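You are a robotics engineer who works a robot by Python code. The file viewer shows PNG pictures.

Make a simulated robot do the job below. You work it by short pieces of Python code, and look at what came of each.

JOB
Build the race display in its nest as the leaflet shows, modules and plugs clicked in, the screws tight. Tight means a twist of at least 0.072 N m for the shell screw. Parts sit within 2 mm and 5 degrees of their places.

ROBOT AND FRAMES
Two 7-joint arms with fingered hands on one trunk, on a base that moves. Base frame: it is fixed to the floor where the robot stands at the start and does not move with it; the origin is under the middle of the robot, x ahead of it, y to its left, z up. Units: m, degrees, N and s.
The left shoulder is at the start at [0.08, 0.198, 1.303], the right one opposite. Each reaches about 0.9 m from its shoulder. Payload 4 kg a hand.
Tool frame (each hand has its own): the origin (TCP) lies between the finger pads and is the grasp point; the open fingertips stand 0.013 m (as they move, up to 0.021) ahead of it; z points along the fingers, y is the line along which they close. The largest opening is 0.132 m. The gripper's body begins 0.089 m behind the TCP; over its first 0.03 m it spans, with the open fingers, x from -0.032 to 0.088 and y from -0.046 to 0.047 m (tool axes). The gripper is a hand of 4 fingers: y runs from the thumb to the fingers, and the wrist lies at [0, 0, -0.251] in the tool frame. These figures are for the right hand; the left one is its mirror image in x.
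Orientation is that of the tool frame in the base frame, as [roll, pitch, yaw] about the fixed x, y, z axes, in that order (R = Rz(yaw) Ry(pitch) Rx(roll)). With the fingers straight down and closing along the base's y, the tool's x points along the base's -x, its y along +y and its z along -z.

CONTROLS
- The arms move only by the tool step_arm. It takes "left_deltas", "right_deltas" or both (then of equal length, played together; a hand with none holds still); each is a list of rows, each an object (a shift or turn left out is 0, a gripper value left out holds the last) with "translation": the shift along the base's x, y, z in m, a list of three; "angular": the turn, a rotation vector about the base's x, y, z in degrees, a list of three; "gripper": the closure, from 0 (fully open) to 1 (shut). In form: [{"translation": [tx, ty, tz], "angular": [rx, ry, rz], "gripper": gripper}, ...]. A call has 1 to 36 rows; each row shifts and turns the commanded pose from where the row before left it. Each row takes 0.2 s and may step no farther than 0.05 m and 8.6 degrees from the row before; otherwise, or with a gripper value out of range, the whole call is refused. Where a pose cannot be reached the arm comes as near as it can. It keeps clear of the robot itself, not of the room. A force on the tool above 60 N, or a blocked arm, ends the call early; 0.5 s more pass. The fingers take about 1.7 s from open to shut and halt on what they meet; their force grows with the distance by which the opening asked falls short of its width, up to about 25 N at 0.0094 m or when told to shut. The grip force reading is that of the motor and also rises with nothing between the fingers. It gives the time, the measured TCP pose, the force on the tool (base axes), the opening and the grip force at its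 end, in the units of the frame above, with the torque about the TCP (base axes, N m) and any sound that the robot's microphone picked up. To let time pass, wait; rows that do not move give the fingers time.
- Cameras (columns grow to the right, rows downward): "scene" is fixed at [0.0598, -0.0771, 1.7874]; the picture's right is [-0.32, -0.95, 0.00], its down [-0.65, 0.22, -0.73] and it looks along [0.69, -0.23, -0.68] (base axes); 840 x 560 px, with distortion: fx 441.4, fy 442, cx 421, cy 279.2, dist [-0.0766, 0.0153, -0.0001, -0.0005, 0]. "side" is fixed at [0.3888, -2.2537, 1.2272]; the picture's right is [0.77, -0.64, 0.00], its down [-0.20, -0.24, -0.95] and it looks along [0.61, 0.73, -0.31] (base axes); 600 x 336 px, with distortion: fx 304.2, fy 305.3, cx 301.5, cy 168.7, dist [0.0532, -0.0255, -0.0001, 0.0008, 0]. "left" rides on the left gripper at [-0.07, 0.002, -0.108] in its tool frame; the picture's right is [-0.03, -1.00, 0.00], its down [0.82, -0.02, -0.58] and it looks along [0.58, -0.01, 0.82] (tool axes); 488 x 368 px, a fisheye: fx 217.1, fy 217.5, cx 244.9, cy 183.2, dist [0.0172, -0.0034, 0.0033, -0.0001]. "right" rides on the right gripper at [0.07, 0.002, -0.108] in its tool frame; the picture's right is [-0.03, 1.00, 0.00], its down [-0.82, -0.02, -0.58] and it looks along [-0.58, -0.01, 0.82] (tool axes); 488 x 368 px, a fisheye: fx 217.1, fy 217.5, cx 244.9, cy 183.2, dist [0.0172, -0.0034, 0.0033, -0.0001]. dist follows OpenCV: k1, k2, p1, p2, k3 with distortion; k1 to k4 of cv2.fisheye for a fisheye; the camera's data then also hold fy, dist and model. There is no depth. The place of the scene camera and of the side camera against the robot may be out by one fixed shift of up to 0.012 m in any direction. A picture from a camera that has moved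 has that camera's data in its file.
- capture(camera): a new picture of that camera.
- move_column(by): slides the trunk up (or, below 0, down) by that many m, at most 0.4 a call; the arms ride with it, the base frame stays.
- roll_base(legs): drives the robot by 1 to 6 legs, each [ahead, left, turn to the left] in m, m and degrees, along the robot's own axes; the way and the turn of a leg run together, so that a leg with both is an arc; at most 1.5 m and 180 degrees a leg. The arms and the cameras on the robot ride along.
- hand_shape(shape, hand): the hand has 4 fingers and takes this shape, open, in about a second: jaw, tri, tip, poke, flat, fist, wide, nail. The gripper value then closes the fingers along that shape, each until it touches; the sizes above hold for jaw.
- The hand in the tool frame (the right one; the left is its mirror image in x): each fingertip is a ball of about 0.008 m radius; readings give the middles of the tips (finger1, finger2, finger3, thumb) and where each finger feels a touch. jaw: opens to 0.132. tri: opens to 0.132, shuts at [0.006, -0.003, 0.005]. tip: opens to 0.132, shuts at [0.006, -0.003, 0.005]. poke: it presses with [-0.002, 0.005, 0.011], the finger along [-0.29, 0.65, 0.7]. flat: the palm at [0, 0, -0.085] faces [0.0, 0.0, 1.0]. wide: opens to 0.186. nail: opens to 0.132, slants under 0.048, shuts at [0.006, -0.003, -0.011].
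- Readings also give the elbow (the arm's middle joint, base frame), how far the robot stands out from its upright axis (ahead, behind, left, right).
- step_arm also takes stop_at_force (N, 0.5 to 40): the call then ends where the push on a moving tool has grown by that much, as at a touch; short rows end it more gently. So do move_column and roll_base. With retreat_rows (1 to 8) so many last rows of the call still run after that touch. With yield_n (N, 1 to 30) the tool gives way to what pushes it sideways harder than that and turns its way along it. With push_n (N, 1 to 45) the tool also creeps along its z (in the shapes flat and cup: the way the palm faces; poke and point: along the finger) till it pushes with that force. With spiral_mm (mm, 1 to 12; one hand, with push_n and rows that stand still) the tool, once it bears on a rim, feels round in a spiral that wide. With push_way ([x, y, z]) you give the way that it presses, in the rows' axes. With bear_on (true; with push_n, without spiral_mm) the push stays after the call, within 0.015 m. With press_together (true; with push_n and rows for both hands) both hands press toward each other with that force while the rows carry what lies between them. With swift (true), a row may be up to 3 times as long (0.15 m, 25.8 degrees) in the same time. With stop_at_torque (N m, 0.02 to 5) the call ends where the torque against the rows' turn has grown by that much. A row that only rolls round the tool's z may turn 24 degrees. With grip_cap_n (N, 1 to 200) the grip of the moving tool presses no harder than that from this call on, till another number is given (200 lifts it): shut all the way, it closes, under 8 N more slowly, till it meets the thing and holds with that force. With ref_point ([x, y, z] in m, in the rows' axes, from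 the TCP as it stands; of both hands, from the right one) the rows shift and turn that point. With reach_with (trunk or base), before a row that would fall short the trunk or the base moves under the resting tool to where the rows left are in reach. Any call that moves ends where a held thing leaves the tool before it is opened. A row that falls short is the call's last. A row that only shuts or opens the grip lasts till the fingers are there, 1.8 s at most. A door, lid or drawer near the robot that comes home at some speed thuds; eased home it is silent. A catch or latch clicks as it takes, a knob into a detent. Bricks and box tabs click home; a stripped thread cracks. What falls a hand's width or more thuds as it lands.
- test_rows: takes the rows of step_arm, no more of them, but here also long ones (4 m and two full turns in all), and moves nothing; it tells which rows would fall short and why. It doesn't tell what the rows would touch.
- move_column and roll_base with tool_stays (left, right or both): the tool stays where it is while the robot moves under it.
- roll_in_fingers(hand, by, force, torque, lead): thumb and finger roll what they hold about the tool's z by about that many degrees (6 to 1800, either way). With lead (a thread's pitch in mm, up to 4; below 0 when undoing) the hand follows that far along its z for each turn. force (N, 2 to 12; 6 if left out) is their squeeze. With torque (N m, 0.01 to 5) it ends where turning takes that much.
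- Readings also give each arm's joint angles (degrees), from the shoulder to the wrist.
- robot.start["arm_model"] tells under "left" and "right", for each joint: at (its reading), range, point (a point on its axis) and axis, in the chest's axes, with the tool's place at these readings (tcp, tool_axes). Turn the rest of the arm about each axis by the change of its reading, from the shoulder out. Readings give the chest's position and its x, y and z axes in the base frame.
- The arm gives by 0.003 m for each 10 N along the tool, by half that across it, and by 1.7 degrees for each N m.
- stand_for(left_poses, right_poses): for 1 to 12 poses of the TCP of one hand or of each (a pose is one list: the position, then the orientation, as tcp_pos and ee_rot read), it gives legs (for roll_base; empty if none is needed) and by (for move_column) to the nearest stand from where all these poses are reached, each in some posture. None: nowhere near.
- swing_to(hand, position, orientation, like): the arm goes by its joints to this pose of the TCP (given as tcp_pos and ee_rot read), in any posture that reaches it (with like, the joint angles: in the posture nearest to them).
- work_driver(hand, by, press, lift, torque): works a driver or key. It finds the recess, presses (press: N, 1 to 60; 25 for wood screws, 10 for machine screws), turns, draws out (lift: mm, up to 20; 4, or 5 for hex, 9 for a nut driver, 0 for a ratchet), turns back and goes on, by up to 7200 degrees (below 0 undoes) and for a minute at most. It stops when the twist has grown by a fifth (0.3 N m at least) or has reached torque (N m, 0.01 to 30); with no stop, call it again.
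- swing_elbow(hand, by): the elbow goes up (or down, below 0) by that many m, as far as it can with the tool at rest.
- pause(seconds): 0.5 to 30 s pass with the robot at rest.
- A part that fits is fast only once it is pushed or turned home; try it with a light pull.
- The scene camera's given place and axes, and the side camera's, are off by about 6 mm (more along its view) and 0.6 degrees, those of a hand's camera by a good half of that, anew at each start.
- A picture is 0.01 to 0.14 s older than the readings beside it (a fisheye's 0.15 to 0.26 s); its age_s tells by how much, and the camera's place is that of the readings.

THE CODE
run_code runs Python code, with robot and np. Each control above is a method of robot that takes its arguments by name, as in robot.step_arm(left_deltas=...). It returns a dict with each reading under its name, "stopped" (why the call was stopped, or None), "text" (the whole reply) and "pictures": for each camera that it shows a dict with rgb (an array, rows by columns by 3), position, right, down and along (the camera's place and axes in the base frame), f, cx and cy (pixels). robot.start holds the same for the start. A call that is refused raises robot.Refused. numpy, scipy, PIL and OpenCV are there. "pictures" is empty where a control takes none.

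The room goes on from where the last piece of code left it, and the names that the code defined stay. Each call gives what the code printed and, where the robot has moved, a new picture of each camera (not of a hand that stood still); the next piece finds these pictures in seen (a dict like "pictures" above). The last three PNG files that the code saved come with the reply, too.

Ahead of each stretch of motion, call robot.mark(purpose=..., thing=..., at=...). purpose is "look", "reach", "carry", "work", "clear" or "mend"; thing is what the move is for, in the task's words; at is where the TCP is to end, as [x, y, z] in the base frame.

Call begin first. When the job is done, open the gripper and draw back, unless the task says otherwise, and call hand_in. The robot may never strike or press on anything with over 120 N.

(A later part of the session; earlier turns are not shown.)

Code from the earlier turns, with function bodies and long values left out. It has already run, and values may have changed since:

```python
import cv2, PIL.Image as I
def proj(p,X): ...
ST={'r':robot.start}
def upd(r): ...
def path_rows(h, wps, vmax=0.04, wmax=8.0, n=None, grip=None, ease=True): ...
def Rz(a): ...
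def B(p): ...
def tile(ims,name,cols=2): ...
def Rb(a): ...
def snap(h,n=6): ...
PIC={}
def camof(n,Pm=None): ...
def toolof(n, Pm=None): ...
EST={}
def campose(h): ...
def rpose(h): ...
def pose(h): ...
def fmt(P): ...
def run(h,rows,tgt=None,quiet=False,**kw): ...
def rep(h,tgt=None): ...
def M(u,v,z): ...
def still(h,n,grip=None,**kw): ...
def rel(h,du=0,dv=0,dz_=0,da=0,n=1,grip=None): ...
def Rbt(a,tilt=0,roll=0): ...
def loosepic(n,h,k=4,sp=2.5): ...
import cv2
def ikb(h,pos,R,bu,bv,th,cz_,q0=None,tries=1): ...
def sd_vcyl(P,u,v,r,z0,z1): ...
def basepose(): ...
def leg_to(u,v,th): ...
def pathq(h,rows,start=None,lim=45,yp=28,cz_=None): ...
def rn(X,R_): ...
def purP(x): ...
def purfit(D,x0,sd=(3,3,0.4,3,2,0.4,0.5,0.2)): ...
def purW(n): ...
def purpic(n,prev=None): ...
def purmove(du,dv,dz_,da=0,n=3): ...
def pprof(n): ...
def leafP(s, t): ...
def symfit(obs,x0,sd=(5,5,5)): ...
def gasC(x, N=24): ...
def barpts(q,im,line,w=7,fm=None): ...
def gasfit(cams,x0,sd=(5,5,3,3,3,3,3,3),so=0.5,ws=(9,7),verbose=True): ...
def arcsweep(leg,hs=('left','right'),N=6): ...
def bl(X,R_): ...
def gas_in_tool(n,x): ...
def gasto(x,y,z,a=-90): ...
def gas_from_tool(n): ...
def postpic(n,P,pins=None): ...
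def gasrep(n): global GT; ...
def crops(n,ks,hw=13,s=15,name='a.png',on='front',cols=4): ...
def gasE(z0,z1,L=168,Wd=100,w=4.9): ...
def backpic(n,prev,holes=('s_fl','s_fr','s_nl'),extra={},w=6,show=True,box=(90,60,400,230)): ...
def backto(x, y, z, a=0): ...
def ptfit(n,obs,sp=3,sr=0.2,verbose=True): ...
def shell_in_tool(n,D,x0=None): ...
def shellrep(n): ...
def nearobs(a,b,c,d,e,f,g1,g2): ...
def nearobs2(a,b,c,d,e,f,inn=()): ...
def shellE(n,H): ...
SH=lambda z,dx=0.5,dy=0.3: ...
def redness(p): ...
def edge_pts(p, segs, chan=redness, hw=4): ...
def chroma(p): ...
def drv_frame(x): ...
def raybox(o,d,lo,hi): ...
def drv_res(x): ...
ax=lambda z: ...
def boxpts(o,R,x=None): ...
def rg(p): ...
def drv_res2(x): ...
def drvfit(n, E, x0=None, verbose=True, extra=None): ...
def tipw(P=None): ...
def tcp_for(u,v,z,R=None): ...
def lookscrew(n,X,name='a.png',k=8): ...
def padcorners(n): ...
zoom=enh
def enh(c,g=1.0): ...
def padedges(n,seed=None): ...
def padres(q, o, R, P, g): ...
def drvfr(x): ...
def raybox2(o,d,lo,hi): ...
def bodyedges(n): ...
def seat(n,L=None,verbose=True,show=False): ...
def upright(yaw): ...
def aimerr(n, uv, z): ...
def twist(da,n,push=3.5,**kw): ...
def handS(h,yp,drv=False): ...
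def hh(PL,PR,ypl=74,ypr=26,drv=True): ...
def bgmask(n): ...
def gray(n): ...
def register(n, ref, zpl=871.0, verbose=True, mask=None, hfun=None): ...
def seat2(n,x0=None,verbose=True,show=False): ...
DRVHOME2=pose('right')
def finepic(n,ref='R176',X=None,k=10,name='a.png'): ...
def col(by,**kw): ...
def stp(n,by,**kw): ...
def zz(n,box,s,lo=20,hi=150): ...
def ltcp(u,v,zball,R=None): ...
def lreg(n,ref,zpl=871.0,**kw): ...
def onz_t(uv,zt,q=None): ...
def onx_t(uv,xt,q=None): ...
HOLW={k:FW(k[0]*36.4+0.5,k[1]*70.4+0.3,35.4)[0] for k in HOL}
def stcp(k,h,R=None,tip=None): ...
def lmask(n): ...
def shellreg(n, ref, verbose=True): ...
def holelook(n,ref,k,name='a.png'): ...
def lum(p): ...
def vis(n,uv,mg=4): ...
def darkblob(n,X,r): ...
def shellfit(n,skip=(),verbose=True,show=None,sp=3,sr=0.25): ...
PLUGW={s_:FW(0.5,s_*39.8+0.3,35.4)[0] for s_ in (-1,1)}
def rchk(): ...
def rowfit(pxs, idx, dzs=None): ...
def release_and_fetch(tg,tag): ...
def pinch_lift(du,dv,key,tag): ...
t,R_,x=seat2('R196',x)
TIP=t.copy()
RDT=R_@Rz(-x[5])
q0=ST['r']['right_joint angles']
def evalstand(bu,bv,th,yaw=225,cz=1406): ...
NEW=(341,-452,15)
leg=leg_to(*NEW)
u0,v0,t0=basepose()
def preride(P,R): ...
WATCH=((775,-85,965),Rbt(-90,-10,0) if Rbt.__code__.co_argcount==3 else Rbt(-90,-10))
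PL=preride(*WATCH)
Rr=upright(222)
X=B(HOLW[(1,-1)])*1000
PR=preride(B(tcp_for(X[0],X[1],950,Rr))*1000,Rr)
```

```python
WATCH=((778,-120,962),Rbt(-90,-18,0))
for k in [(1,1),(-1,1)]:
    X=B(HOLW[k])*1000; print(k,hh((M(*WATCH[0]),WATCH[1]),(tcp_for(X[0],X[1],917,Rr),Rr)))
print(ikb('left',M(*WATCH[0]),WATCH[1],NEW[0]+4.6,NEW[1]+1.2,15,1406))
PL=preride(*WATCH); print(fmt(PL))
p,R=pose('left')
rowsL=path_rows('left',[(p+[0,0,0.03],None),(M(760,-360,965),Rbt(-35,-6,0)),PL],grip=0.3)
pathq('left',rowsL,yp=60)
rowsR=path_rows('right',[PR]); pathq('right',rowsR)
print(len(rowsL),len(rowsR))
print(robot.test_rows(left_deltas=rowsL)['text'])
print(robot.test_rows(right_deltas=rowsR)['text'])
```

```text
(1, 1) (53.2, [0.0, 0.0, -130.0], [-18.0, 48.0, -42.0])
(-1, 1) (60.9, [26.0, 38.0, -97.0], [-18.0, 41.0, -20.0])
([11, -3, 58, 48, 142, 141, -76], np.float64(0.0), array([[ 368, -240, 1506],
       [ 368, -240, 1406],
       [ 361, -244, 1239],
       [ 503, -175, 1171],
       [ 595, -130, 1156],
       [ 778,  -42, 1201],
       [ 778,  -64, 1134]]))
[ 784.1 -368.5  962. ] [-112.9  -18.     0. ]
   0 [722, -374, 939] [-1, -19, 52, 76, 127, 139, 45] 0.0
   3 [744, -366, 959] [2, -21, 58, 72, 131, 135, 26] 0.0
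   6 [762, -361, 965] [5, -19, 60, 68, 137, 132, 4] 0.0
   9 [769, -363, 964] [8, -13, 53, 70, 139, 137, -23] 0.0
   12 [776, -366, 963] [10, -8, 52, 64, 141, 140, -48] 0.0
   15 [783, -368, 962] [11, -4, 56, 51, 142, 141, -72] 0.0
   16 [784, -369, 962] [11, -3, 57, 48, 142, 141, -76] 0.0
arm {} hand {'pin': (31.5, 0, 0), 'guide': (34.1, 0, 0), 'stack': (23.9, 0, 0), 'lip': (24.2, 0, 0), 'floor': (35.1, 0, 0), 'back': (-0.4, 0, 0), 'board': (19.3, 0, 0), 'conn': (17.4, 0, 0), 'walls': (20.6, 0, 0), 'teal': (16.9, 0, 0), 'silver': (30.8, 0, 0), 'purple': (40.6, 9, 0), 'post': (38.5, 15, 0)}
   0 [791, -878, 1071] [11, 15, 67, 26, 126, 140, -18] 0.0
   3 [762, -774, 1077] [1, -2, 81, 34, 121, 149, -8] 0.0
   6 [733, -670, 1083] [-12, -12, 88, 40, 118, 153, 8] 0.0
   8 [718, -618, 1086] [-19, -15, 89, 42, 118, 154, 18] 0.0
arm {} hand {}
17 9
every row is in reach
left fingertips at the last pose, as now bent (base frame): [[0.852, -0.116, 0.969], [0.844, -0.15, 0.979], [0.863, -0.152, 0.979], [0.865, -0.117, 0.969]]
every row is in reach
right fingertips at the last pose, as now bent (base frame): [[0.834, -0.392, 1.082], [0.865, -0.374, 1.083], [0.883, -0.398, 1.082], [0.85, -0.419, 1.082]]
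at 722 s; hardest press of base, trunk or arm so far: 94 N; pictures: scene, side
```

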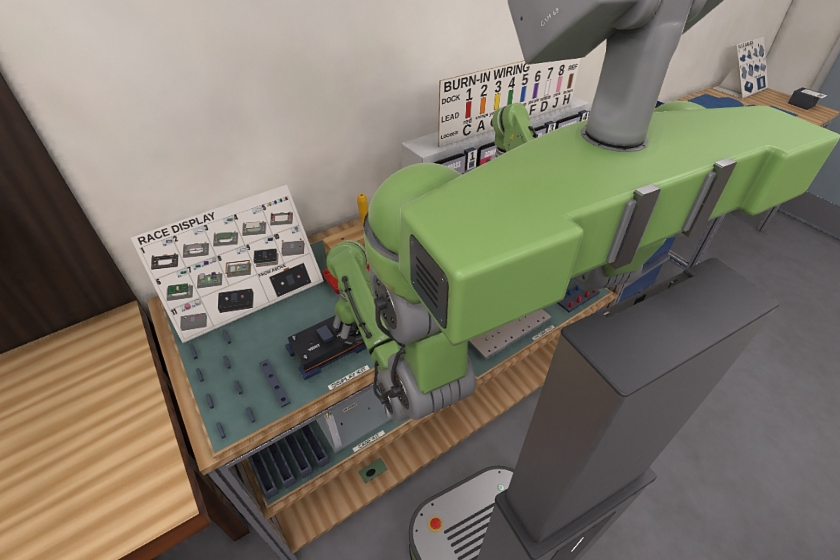

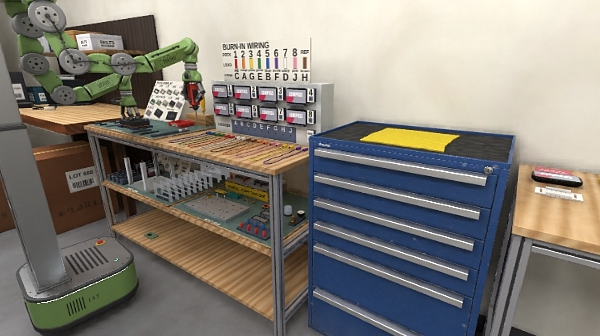

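```python
run('left',rel('left',0,0,-1.6,n=2),quiet=True)
robot.mark(purpose='clear',thing='screw',at=PL[0].tolist())
still('left',1,grip=0.89,quiet=True)
run('left',rel('left',0,0,8,n=1,grip=0.87),quiet=True)
p,R=pose('left')
rowsL=path_rows('left',[(p+[0,0,0.028],None),(M(755,-365,968),Rbt(-35,-6,0)),PL])
for i,w in enumerate(rowsL): w['gripper']=0.87 if i<3 else 0.0
rowsR=path_rows('right',[PR],n=len(rowsL))
r=upd(robot.step_arm(left_deltas=rowsL,right_deltas=rowsR))
for h in ('left','right'): EST[h]=campose(h)
rep('left',PL); rep('right',PR); rchk()
print(leg_to(*NEW)); arcsweep(leg_to(*NEW))
```

```text
t=728.2 left cam [ 784.2 -368.1  963.9] [-112.81  -18.43    0.05] | read [ 784.6 -366.8  964.5] [-112.8  -18.3   -0. ] | aim [ 784.1 -368.5  962. ] [-112.9  -18.     0. ]
   F [ 0.2  0.5 -0.4] T [0.0, -0.01, -0.04] open 0.1315 grip 0.1 q [11.2, 2.9, 40.7, 63.8, 134.3, 152.3, -83.4]
   > right_touch: [[0.0137, 0.0171, 0.0134], [-0.0133, 0.0137, 0.0122], [-0.0141, -0.0141, 0.012], [0.0178, -0.0125, 0.0099]]
   > hardest press of base, trunk or arm so far: 94 N
t=728.2 right cam [ 717.2 -619.1 1085.7] [-160.93    1.13   -2.64] | read [ 716.6 -617.7 1084.9] [-161.     1.1   -2.7] | aim [ 717.9 -618.5 1085.7] [-160.93    1.3    -2.56]
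   F [-0.2  0.2 -3. ] T [-0.01, -0.02, -0.03] open 0.0193 grip 25.3 q [-19.1, -14.1, 84.7, 47.2, 112.9, 159.5, 13.3]
   > right_touch: [[0.0137, 0.0171, 0.0134], [-0.0133, 0.0137, 0.0122], [-0.0141, -0.0141, 0.012], [0.0178, -0.0125, 0.0099]]
   > hardest press of base, trunk or arm so far: 94 N
   R tips [[17.8, 18.0, 4.8], [-17.5, 14.3, 3.7], [-18.3, -16.0, 4.3], [20.9, -12.9, 3.0]] grip 25.3 F [-0.2, 0.1, -3.0]
[0.09230862137609137, 0.047023325846779256, 22.9]
left [([252.0, -504.0], [784.0, -368.0, 964.0]), ([268.0, -498.0], [790.0, -327.0, 964.0]), ([284.0, -491.0], [793.0, -285.0, 964.0]), ([299.0, -483.0], [794.0, -244.0, 964.0]), ([314.0, -473.0], [791.0, -202.0, 964.0]), ([328.0, -463.0], [786.0, -161.0, 964.0]), ([341.0, -452.0], [778.0, -120.0, 964.0])]
right [([252.0, -504.0], [717.0, -619.0, 1086.0]), ([268.0, -498.0], [740.0, -582.0, 1086.0]), ([284.0, -491.0], [760.0, -543.0, 1086.0]), ([299.0, -483.0], [778.0, -503.0, 1086.0]), ([314.0, -473.0], [793.0, -462.0, 1086.0]), ([328.0, -463.0], [805.0, -420.0, 1086.0]), ([341.0, -452.0], [814.0, -377.0, 1086.0])]
at 728 s; hardest press of base, trunk or arm so far: 94 N; pictures: scene, right, left, side
```

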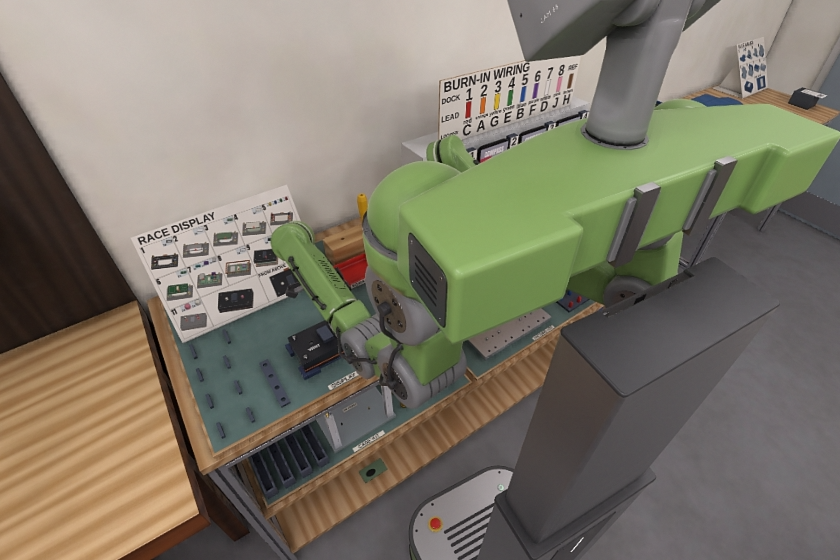

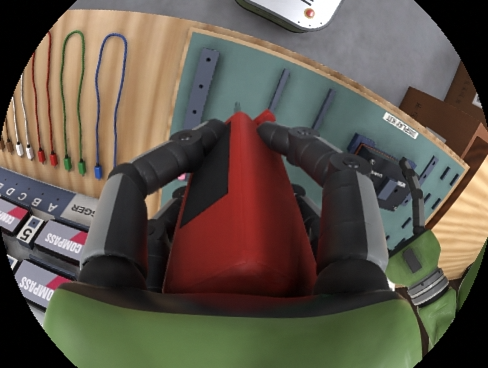

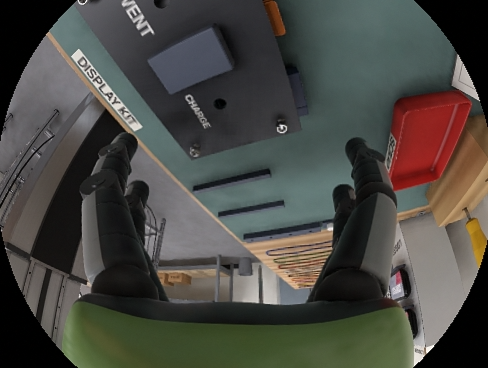

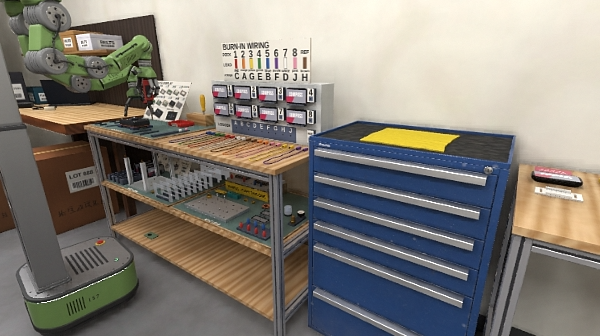

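```python
loosepic('L94','left',8)
tile([zoom(PIC['L94'],(180,135,212,167),20),zoom(PIC['L94'],(266,110,298,142),20)],'a.png',2)
q=camof('L94')
for k in [(-1,-1),(1,-1)]:
    print(k,np.round(proj(q,np.array([HOLW[k],HOLW[k]+[0,0,0.0075]])),1).tolist())
```

```text
(-1, -1) [[196.3, 146.6], [194.9, 153.1]]
(1, -1) [[281.6, 122.2], [282.7, 128.5]]
at 728 s; hardest press of base, trunk or arm so far: 94 N; pictures: a.png
```

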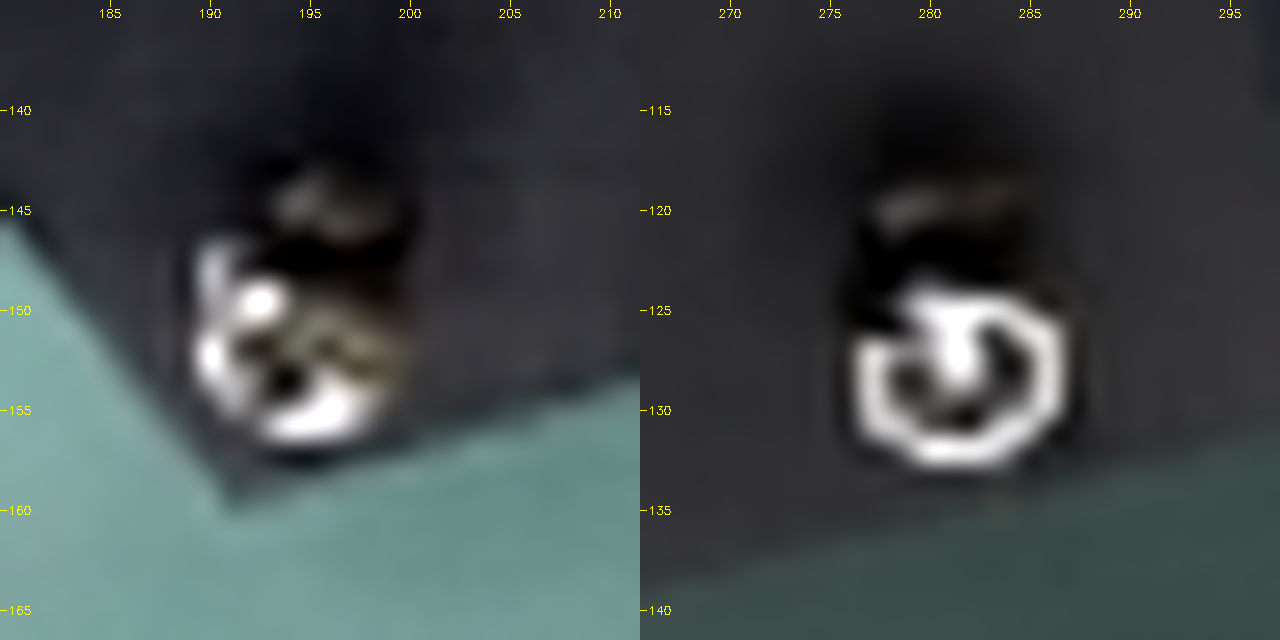

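```python
X=B(HOLW[(1,-1)])*1000
robot.mark(purpose='carry',thing='electric driver',at=tcp_for(X[0],X[1],950,Rr).tolist())
r=upd(robot.roll_base(legs=[leg_to(*NEW)]))
r=upd(robot.step_arm(right_deltas=rel('right',n=2)))
for h in ('left','right'): EST[h]=campose(h)
rep('left'); rep('right'); rchk(); print(basepose())
loosepic('R197','right',8); t,R_,x=seat2('R197',x); TIP=t.copy(); RDT=R_@Rz(-x[5]); print(tipw())
loosepic('L95','left',8)
```

```text
t=731.0 left cam [ 776.7 -118.3  963.3] [-89.7  -18.24   0.04] | read [ 775.7 -118.2  964.1] [-89.7 -18.2   0. ]
   F [ 0.3  0.1 -0.1] T [0.01, -0.01, -0.01] open 0.1315 grip 0.1 q [11.2, 2.8, 40.7, 63.9, 134.2, 152.4, -83.3]
   > left_mean force: [-0.13, 0.05, 0.27]
   > right_mean force: [-0.02, -0.02, -3.07]
   > right_touch: [[0.0142, 0.0166, 0.0126], [-0.0152, 0.0135, 0.0117], [-0.0136, -0.0143, 0.0121], [0.018, -0.0136, 0.0091]]
   > hardest press of base, trunk or arm so far: 94 N
t=731.0 right cam [ 814.  -376.3 1085.6] [-137.95    1.26   -2.64] | read [ 814.6 -374.9 1084.6] [-137.9    1.4   -2.6]
   F [ 0.4 -0.5 -3. ] T [-0.01, 0.02, 0.01] open 0.0192 grip 25.1 q [-19.1, -14.1, 84.4, 47.7, 113.1, 159.3, 13.5]
   > left_mean force: [-0.13, 0.05, 0.27]
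   > right_mean force: [-0.02, -0.02, -3.07]
   > right_touch: [[0.0142, 0.0166, 0.0126], [-0.0152, 0.0135, 0.0117], [-0.0136, -0.0143, 0.0121], [0.018, -0.0136, 0.0091]]
   > hardest press of base, trunk or arm so far: 94 N
   R tips [[17.8, 18.0, 4.8], [-17.5, 14.3, 3.7], [-18.3, -16.0, 4.3], [20.9, -12.9, 3.0]] grip 25.1 F [0.5, -0.4, -3.0]
(np.float64(340.7460218507588), np.float64(-451.5131876179059), 15.399999999999999)
R197 [  1.18   0.45 -85.24   1.54   2.35 -40.43] med res 0.19 tip [  4.8  -5.1 135.7] px [237.1 102.3]
[ 811.853  -376.6769  949.729 ]
at 731 s; hardest press of base, trunk or arm so far: 94 N; pictures: scene, right, left, side
```

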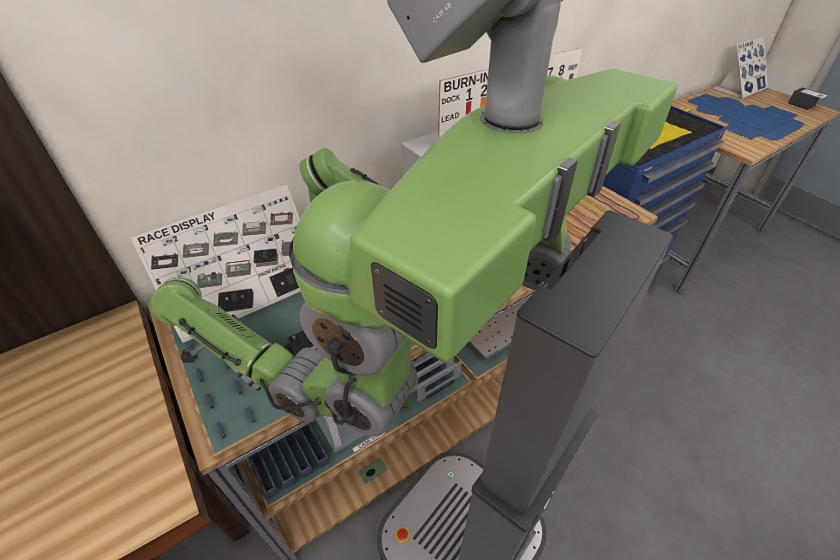

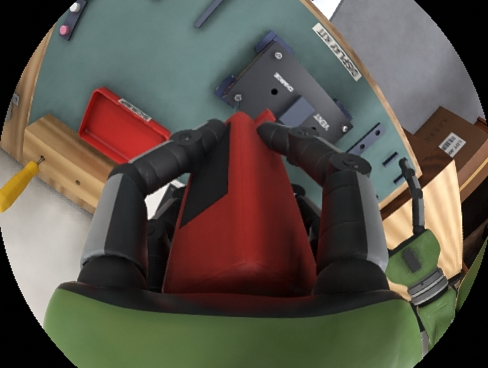

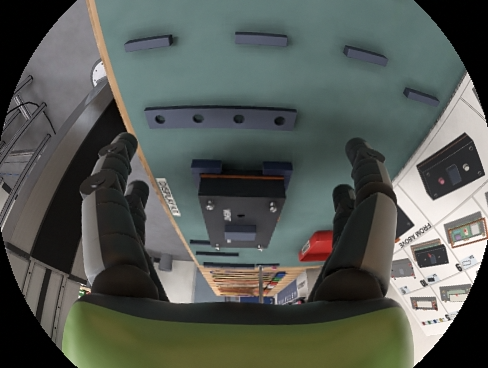

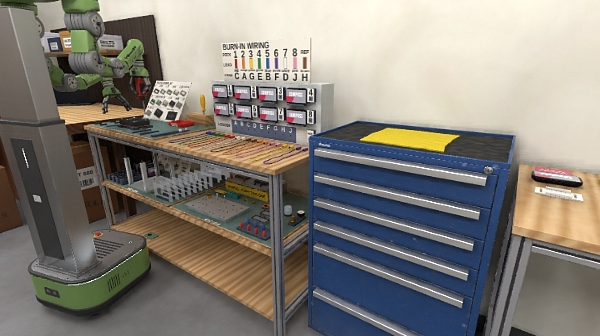

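```python
HEADS={k:HOLW[k]+[0,0,0.0075] for k in HOLW}
q=camof('R197'); p,R=toolof('R197'); tw=p+R@TIP
print({k:np.round(proj(q,HEADS[k])[0],1).tolist() for k in HEADS}, proj(q,tw))
ql_=camof('L95'); print({k:np.round(proj(ql_,HEADS[k])[0],1).tolist() for k in HEADS}, proj(ql_,tw))
tile([zoom(PIC['R197'],(222,84,256,118),18),zoom(PIC['L95'],(243,235,277,269),18)],'a.png',2)
tile([zoom(PIC['R197'],(205,25,365,155),8)],'b.png',1)
tile([zoom(PIC['L95'],(190,160,300,305),8)],'c.png',1)
```

```text
{(-1, -1): [276.7, 54.9], (-1, 1): [344.5, 127.6], (1, -1): [236.7, 97.8], (1, 1): [308.6, 160.0]} [[237.1409 102.2559]]
{(-1, -1): [218.2, 249.7], (-1, 1): [209.4, 209.9], (1, -1): [260.5, 251.0], (1, 1): [272.4, 211.9]} [[260.1071 265.1331]]
at 731 s; hardest press of base, trunk or arm so far: 94 N; pictures: a.png, b.png, c.png
```

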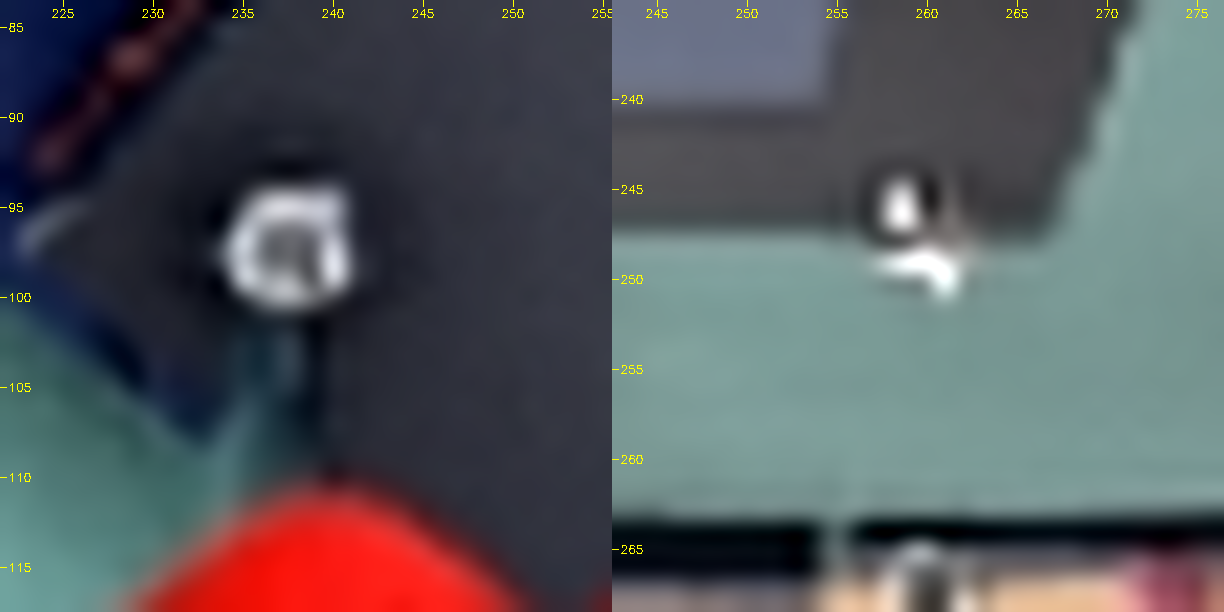

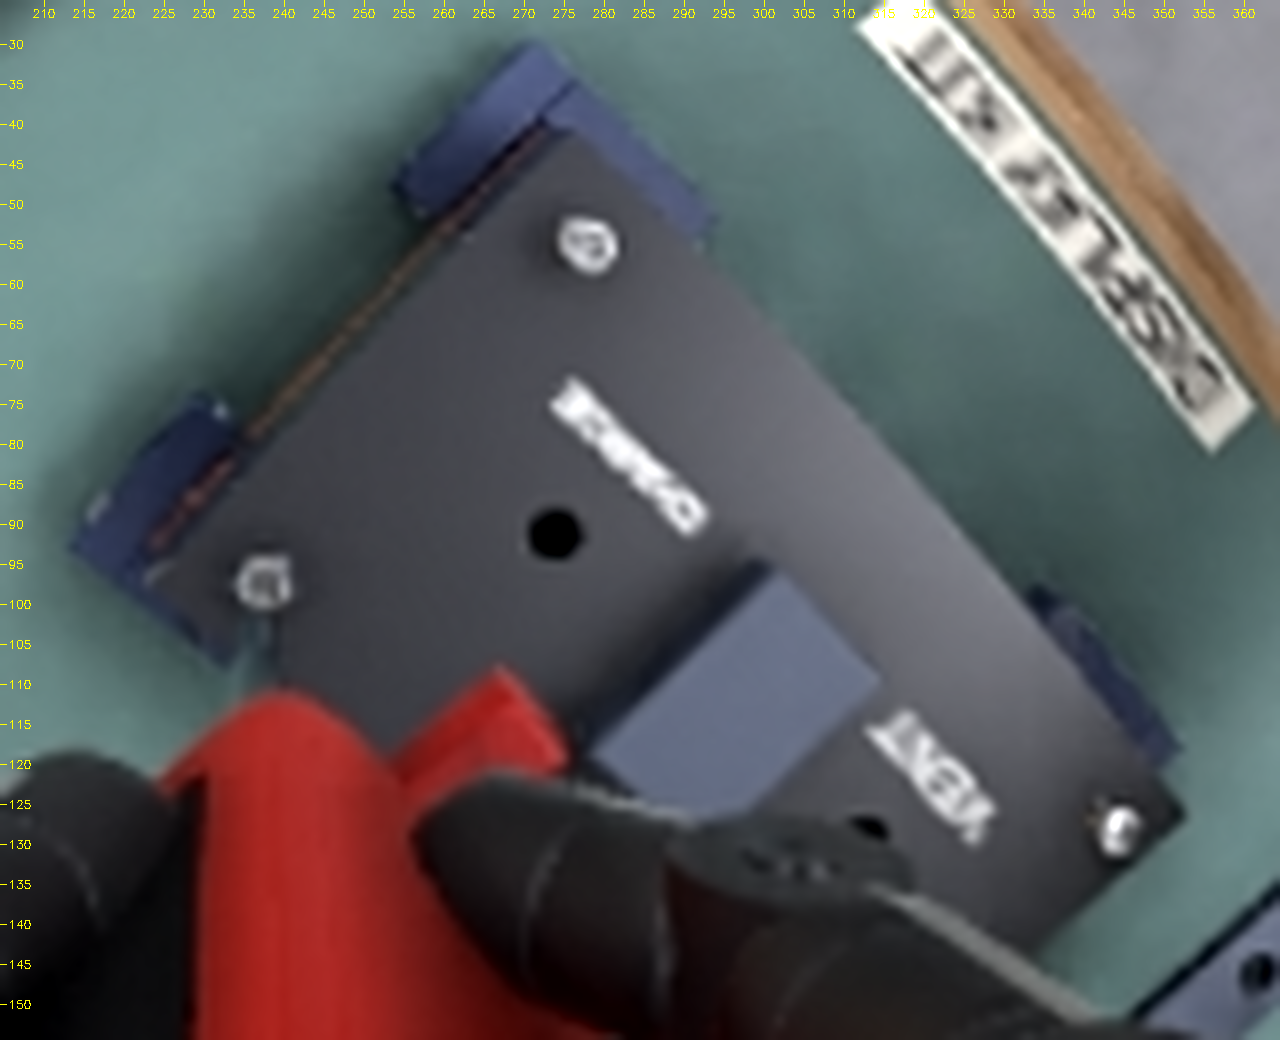

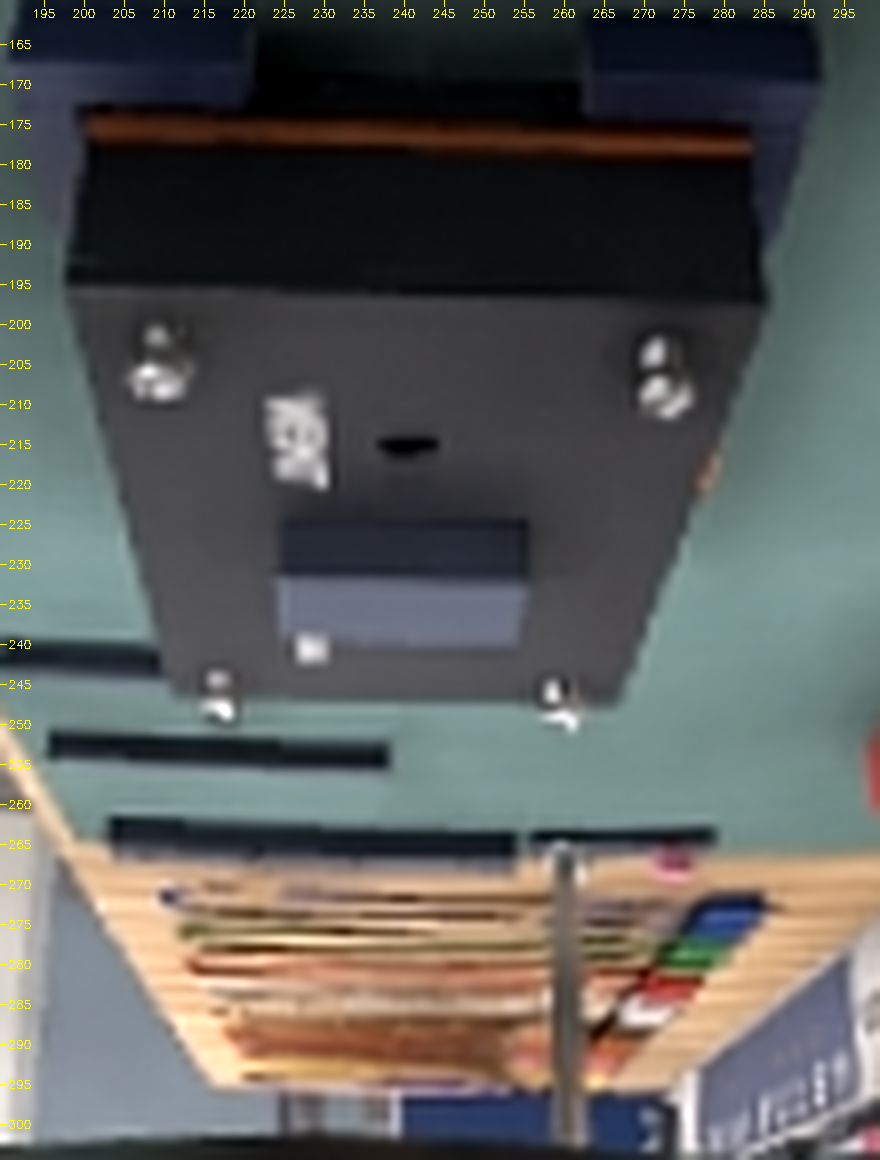

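```python
ptfit('R197',[(HEADS[(1,-1)],(237.5,97.7)),(HEADS[(-1,-1)],(278.3,55.2)),(HEADS[(-1,1)],(344.4,128.3)),(PLUGW[-1],(273.9,91.3))])
print('aim err',aimerr('R197',(237.5,97.7),924.5), tipw())
ptfit('L95',[(HEADS[(1,1)],(272.7,209.3)),(HEADS[(-1,1)],(209.2,207.3)),(HEADS[(1,-1)],(260,249.3)),(HEADS[(-1,-1)],(217,248.1)),(PLUGW[1],(240.5,215.3))])
q=camof('L95'); p,R=pose('right'); print('tip in left',proj(q,p+R@TIP), 'axis',proj(q,p+R@(TIP-RDT[:,2]*0.06)))
print('axis in bench',B(R@RDT[:,2]))
```

```text
R197 [ 0.97 -0.84  0.41  0.   -0.02  0.3 ] res [ 0.   0.1 -0.6  0.1  0.3 -0.2  0.1 -0. ]
aim err [  0.3224   1.2138 -25.6475] [ 812.3776 -377.5138  950.1475]
L95 [ 0.06 -2.77  1.65 -0.05 -0.03  0.23] res [-0.2  0.1 -0.1 -0.   0.2  0.1  0.7 -0.  -0.1 -0.1]
tip in left [[260.0477 263.9537]] axis [[260.6266 299.3102]]
axis in bench [-0.0067  0.0003 -1.    ]
at 731 s; hardest press of base, trunk or arm so far: 94 N; pictures: none, as the robot has not moved
```

```python
X=B(HOLW[(1,-1)])*1000
robot.mark(purpose='work',thing='shell screw',at=tcp_for(X[0],X[1],917.6,pose('right')[1]).tolist())
r=run('right',rel('right',0.3,1.0,-14,n=2)+rel('right',0,0,-7,n=2)+rel('right',n=2))
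loosepic('R198','right',8); t,R_,x=seat2('R198',x); TIP=t.copy(); RDT=R_@Rz(-x[5]); print(tipw())
PIC['L96']=snap('left',8)
tile([zoom(PIC['R198'],(222,84,256,118),18),zoom(PIC['L96'],(243,235,277,269),18)],'a.png',2)
```

```text
t=732.3 right cam [ 815.9 -376.  1064.1] [-137.86    1.28   -2.61] | read [ 814.2 -374.8 1064.2] [-137.9    1.4   -2.6]
   F [ 0.9  0.2 -3.8] T [-0.01, -0.01, 0.01] open 0.0192 grip 25.4 q [-19.2, -14.9, 81.7, 48.3, 120.3, 151.1, 20.6]
   > left_mean force: [-0.33, 0.29, -0.12]
   > right_mean force: [0.23, -0.26, -3.36]
   > right_touch: [[0.014, 0.0162, 0.0129], [-0.0157, 0.0129, 0.0126], [-0.0135, -0.0138, 0.012], [0.0178, -0.013, 0.0103]]
   > hardest press of base, trunk or arm so far: 94 N
R198 [  1.36   0.37 -85.43   1.59   2.34 -40.35] med res 0.16 tip [  5.1  -5.2 135.5] px [237.1 102.1]
[ 813.6503 -376.6768  928.4277]
at 732 s; hardest press of base, trunk or arm so far: 94 N; pictures: scene, right, side, a.png
```

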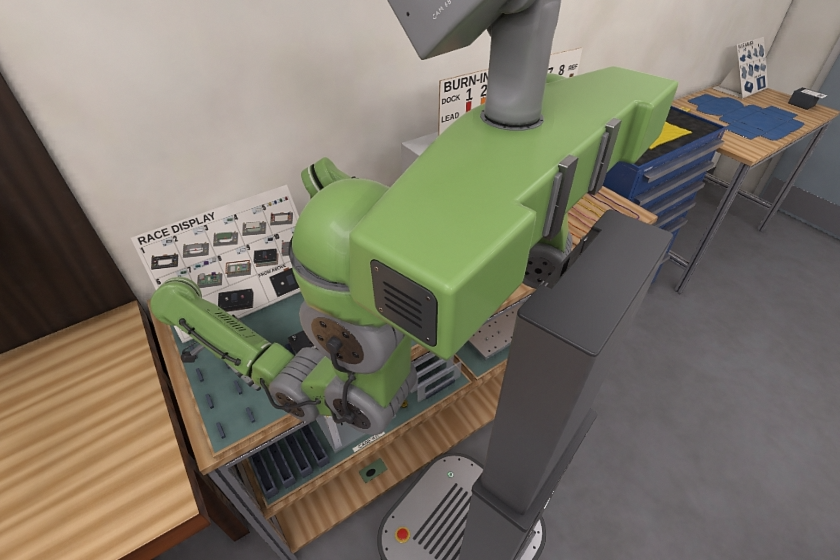

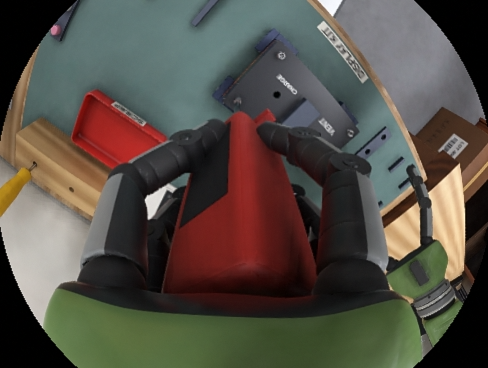

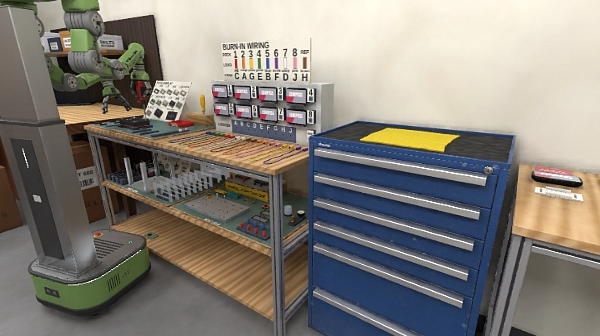

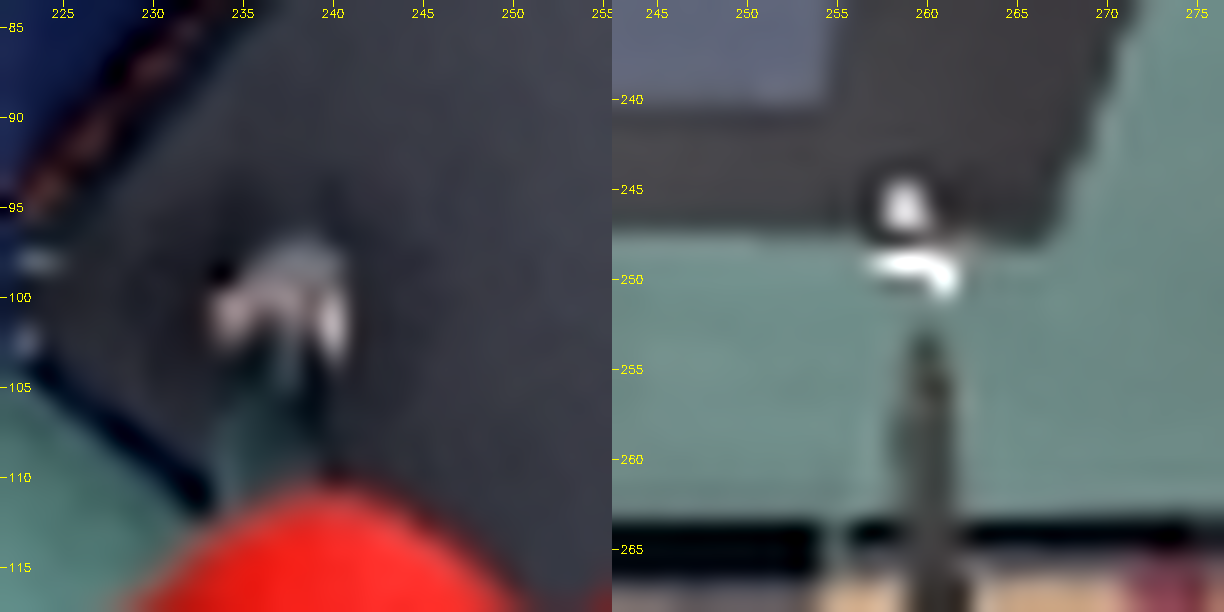

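```python
def press(n,f,tag=None,**kw):
    r=upd(robot.step_arm(right_deltas=rel('right',n=n),push_n=f,push_way=[0,0,-1],**kw)); EST['right']=campose('right')
    print('t',r['time'],'tip',np.round(tipw(),1),'read',np.round(tipw(rpose('right')),1),'F',np.round(B(r['right_contact_force']),1),'T',r['right_wrist_torque'],r['stopped'])
    known=('time','left','right','trunk','robot x','stands','chest','stops so','hardest')
    for l in r['text'].split('\n'):
        if not l.startswith(known) or l.startswith('right_mean'): print('   >',l)
    return r
r=press(5,4)
r=press(10,11)
PIC['R199']=snap('right',6); PIC['L97']=snap('left',6); rchk()
tile([zoom(PIC['R199'],(222,84,256,118),18),zoom(PIC['L97'],(243,235,277,269),18)],'a.png',2)
```

```text
t 733.7 tip [ 813.  -375.6  921.3] read [ 812.8 -375.3  920.9] F [-0.4  0.8 -2.2] T [0.13, 0.02, 0.02] None
   > right_mean force: [0.18, -0.1, -2.92]
t 735.9 tip [ 812.8 -374.7  920.6] read [ 813.2 -374.9  920.7] F [-1.6 -0.4  7.3] T [0.0, 0.15, -0.01] None
   > right_mean force: [-1.09, -0.42, 6.61]
   R tips [[17.8, 18.0, 4.8], [-17.5, 14.3, 3.7], [-18.3, -16.0, 4.3], [20.9, -12.9, 3.0]] grip 25.1 F [-1.4, -0.8, 7.3]
at 738 s; hardest press of base, trunk or arm so far: 94 N; pictures: scene, right, side, a.png
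```

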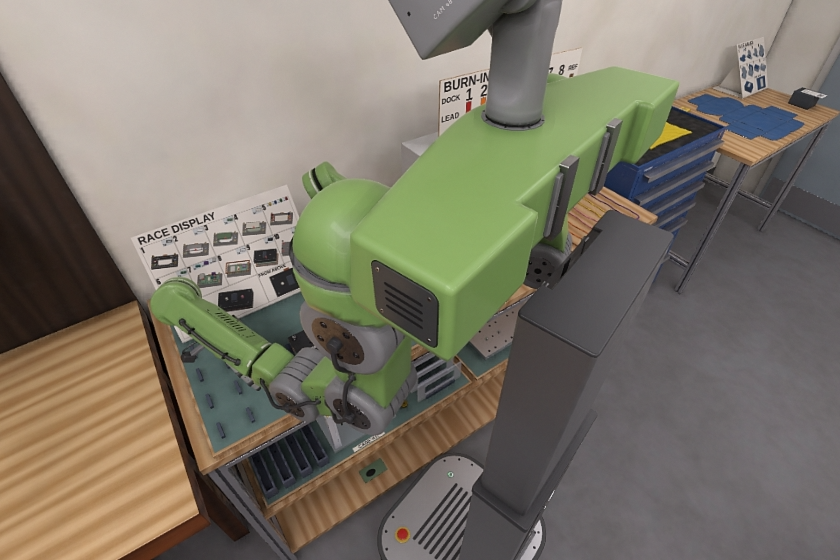

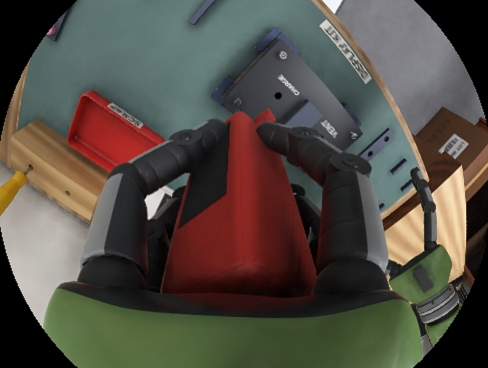

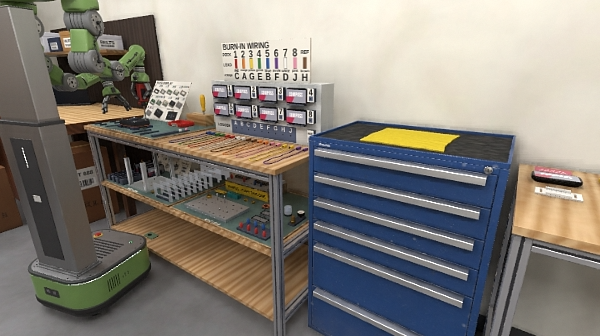

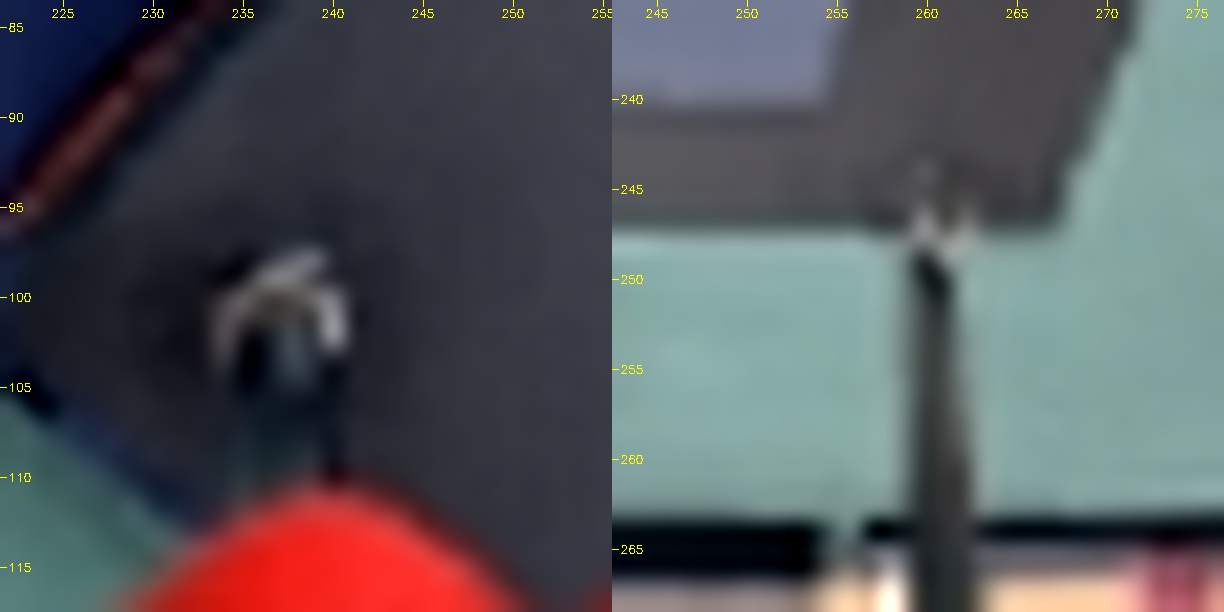

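```python
r=robot.capture(camera='right'); print(r['text'][:900])
PIC['L98']=snap('left',10)
tile([zoom(PIC['L96'],(248,236,272,260),22),zoom(PIC['L97'],(248,236,272,260),22),zoom(PIC['L98'],(248,236,272,260),22)],'a.png',3)
q=camof('L95')
for z in (917,920.8,924.5): print(z,proj(q,HOLW[(1,-1)]+[0,0,(z-917)*1e-3]))
```

```text
taken
917 [[260.1111 245.347 ]]
920.8 [[260.1453 247.4003]]
924.5 [[260.1781 249.4134]]
at 742 s; hardest press of base, trunk or arm so far: 94 N; pictures: a.png
```

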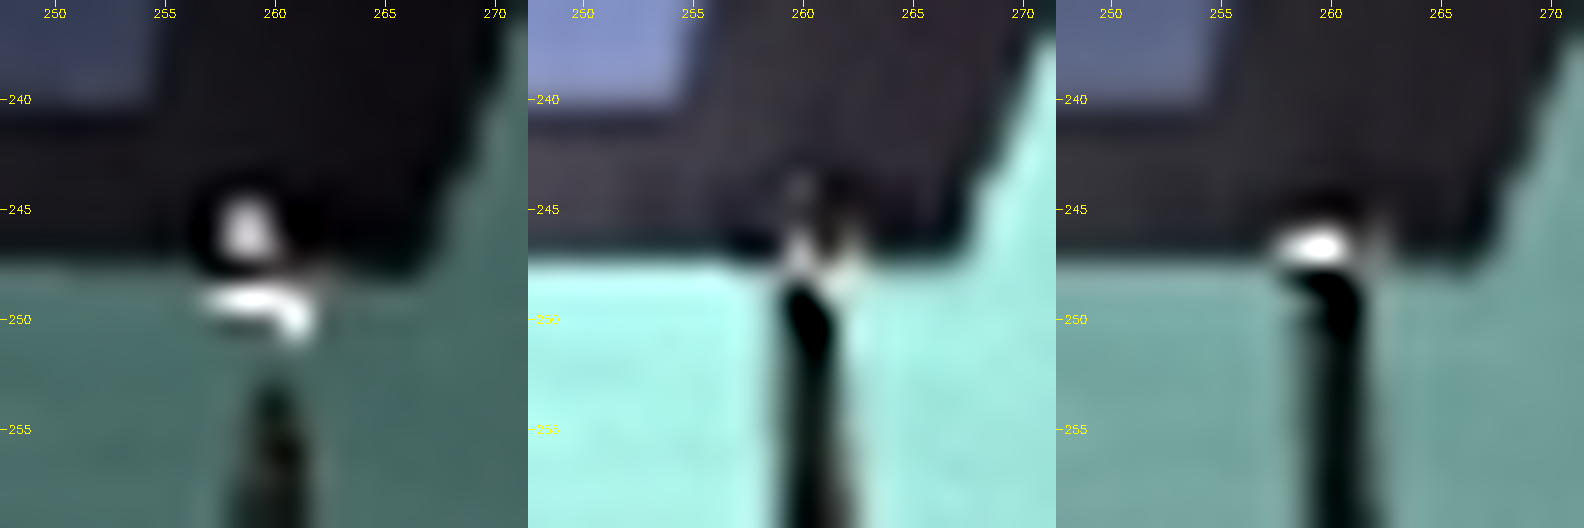

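```python
r=upd(robot.pause(seconds=0.5)); EST['right']=campose('right'); print(r['text']); print(tipw(),tipw(rpose('right')))
```

```text
time: 744.9
left_tcp_pos: [0.7782, 0.0988, 0.9647]
left_ee_rot: [-180.0, -18.2, -73.7]
left_contact_force: [0.2, 0.0, -0.6]
left_mean force: [0.04, -0.16, -0.15]
left_wrist_torque: [-0.04, -0.03, -0.03]
left_opening: 0.1315
left_grip_force: 0.1
left_shape: nail
left_fingertips: [[-0.0175, 0.0735, 0.0056], [0.018, 0.0739, 0.0046], [0.0183, -0.075, 0.0055], [-0.0184, -0.0749, 0.0051]]
left_joint angles: [11.2, 3.1, 39.9, 64.1, 134.9, 151.5, -82.7]
left_elbow: [0.5316, -0.0304, 1.1488]
right_tcp_pos: [0.8864, -0.1354, 1.0514]
right_ee_rot: [177.2, 1.5, -121.4]
right_contact_force: [-0.7, 0.3, 2.0]
right_mean force: [-0.27, 0.44, 2.44]
right_wrist_torque: [0.05, 0.0, 0.2]
right_opening: 0.0192
right_grip_force: 24.8
right_shape: jaw
right_fingertips: [[0.0178, 0.018, 0.0048], [-0.0175, 0.0143, 0.0037], [-0.0183, -0.016, 0.0043], [0.0209, -0.0129, 0.003]]
right_touch: [[0.0138, 0.0164, 0.0134], [-0.0137, 0.0128, 0.0114], [-0.0141, -0.0141, 0.0114], [0.0184, -0.0131, 0.0092]]
right_joint angles: [-19.0, -14.7, 78.7, 50.4, 122.2, 148.9, 21.9]
right_elbow: [0.7041, -0.3751, 1.2108]
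trunk travel left (down, up): [-0.821, 0.019]
robot x, y, heading: [0.452, -0.3401, 31.4]
stands out: [0.593, 0.275, 0.341, 0.283]
chest position: [0.4558, -0.3394, 1.4145]
chest axes: [[0.8558, 0.5172, -0.002], [-0.5172, 0.8558, -0.0007], [0.0014, 0.0016, 1.0]]
hardest press of base, trunk or arm so far: 94 N
stops so far: 5
[ 813.7821 -376.5792  915.9086] [ 812.6074 -374.4639  915.7178]
at 745 s; hardest press of base, trunk or arm so far: 94 N; pictures: scene, side
```

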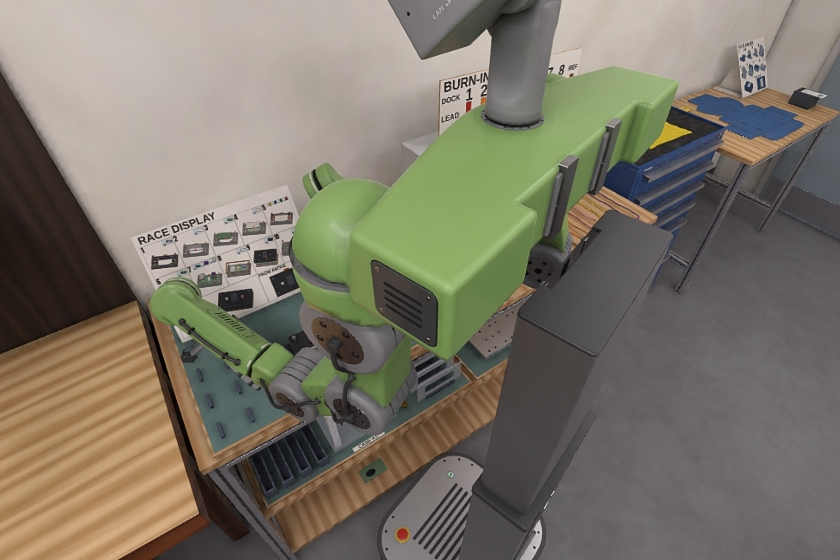

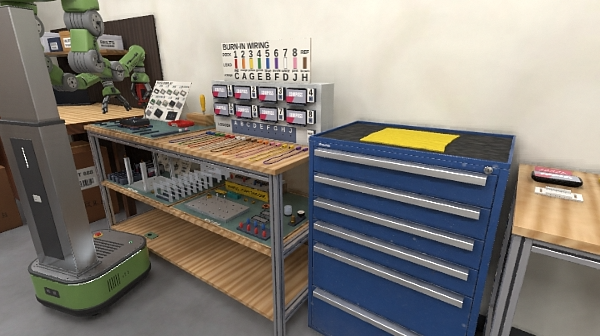

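```python
PIC['L99']=snap('left',10); loosepic('R200','right',8); t,R_,x2=seat2('R200',x)
tile([zoom(PIC['L96'],(248,236,272,260),22),zoom(PIC['L98'],(248,236,272,260),22),zoom(PIC['L99'],(248,236,272,260),22)],'a.png',3)
tile([zoom(PIC['L96'],(190,160,300,265),7),zoom(PIC['L99'],(190,160,300,265),7)],'b.png',2)
tile([zoom(PIC['R199'],(222,84,256,118),18),zoom(PIC['R200'],(222,84,256,118),18)],'c.png',2)
```

```text
R200 [  1.49   0.13 -85.61   1.55   1.96 -40.38] med res 0.21 tip [  5.2  -4.5 135.4] px [237.6 102. ]
at 745 s; hardest press of base, trunk or arm so far: 94 N; pictures: a.png, b.png, c.png
```

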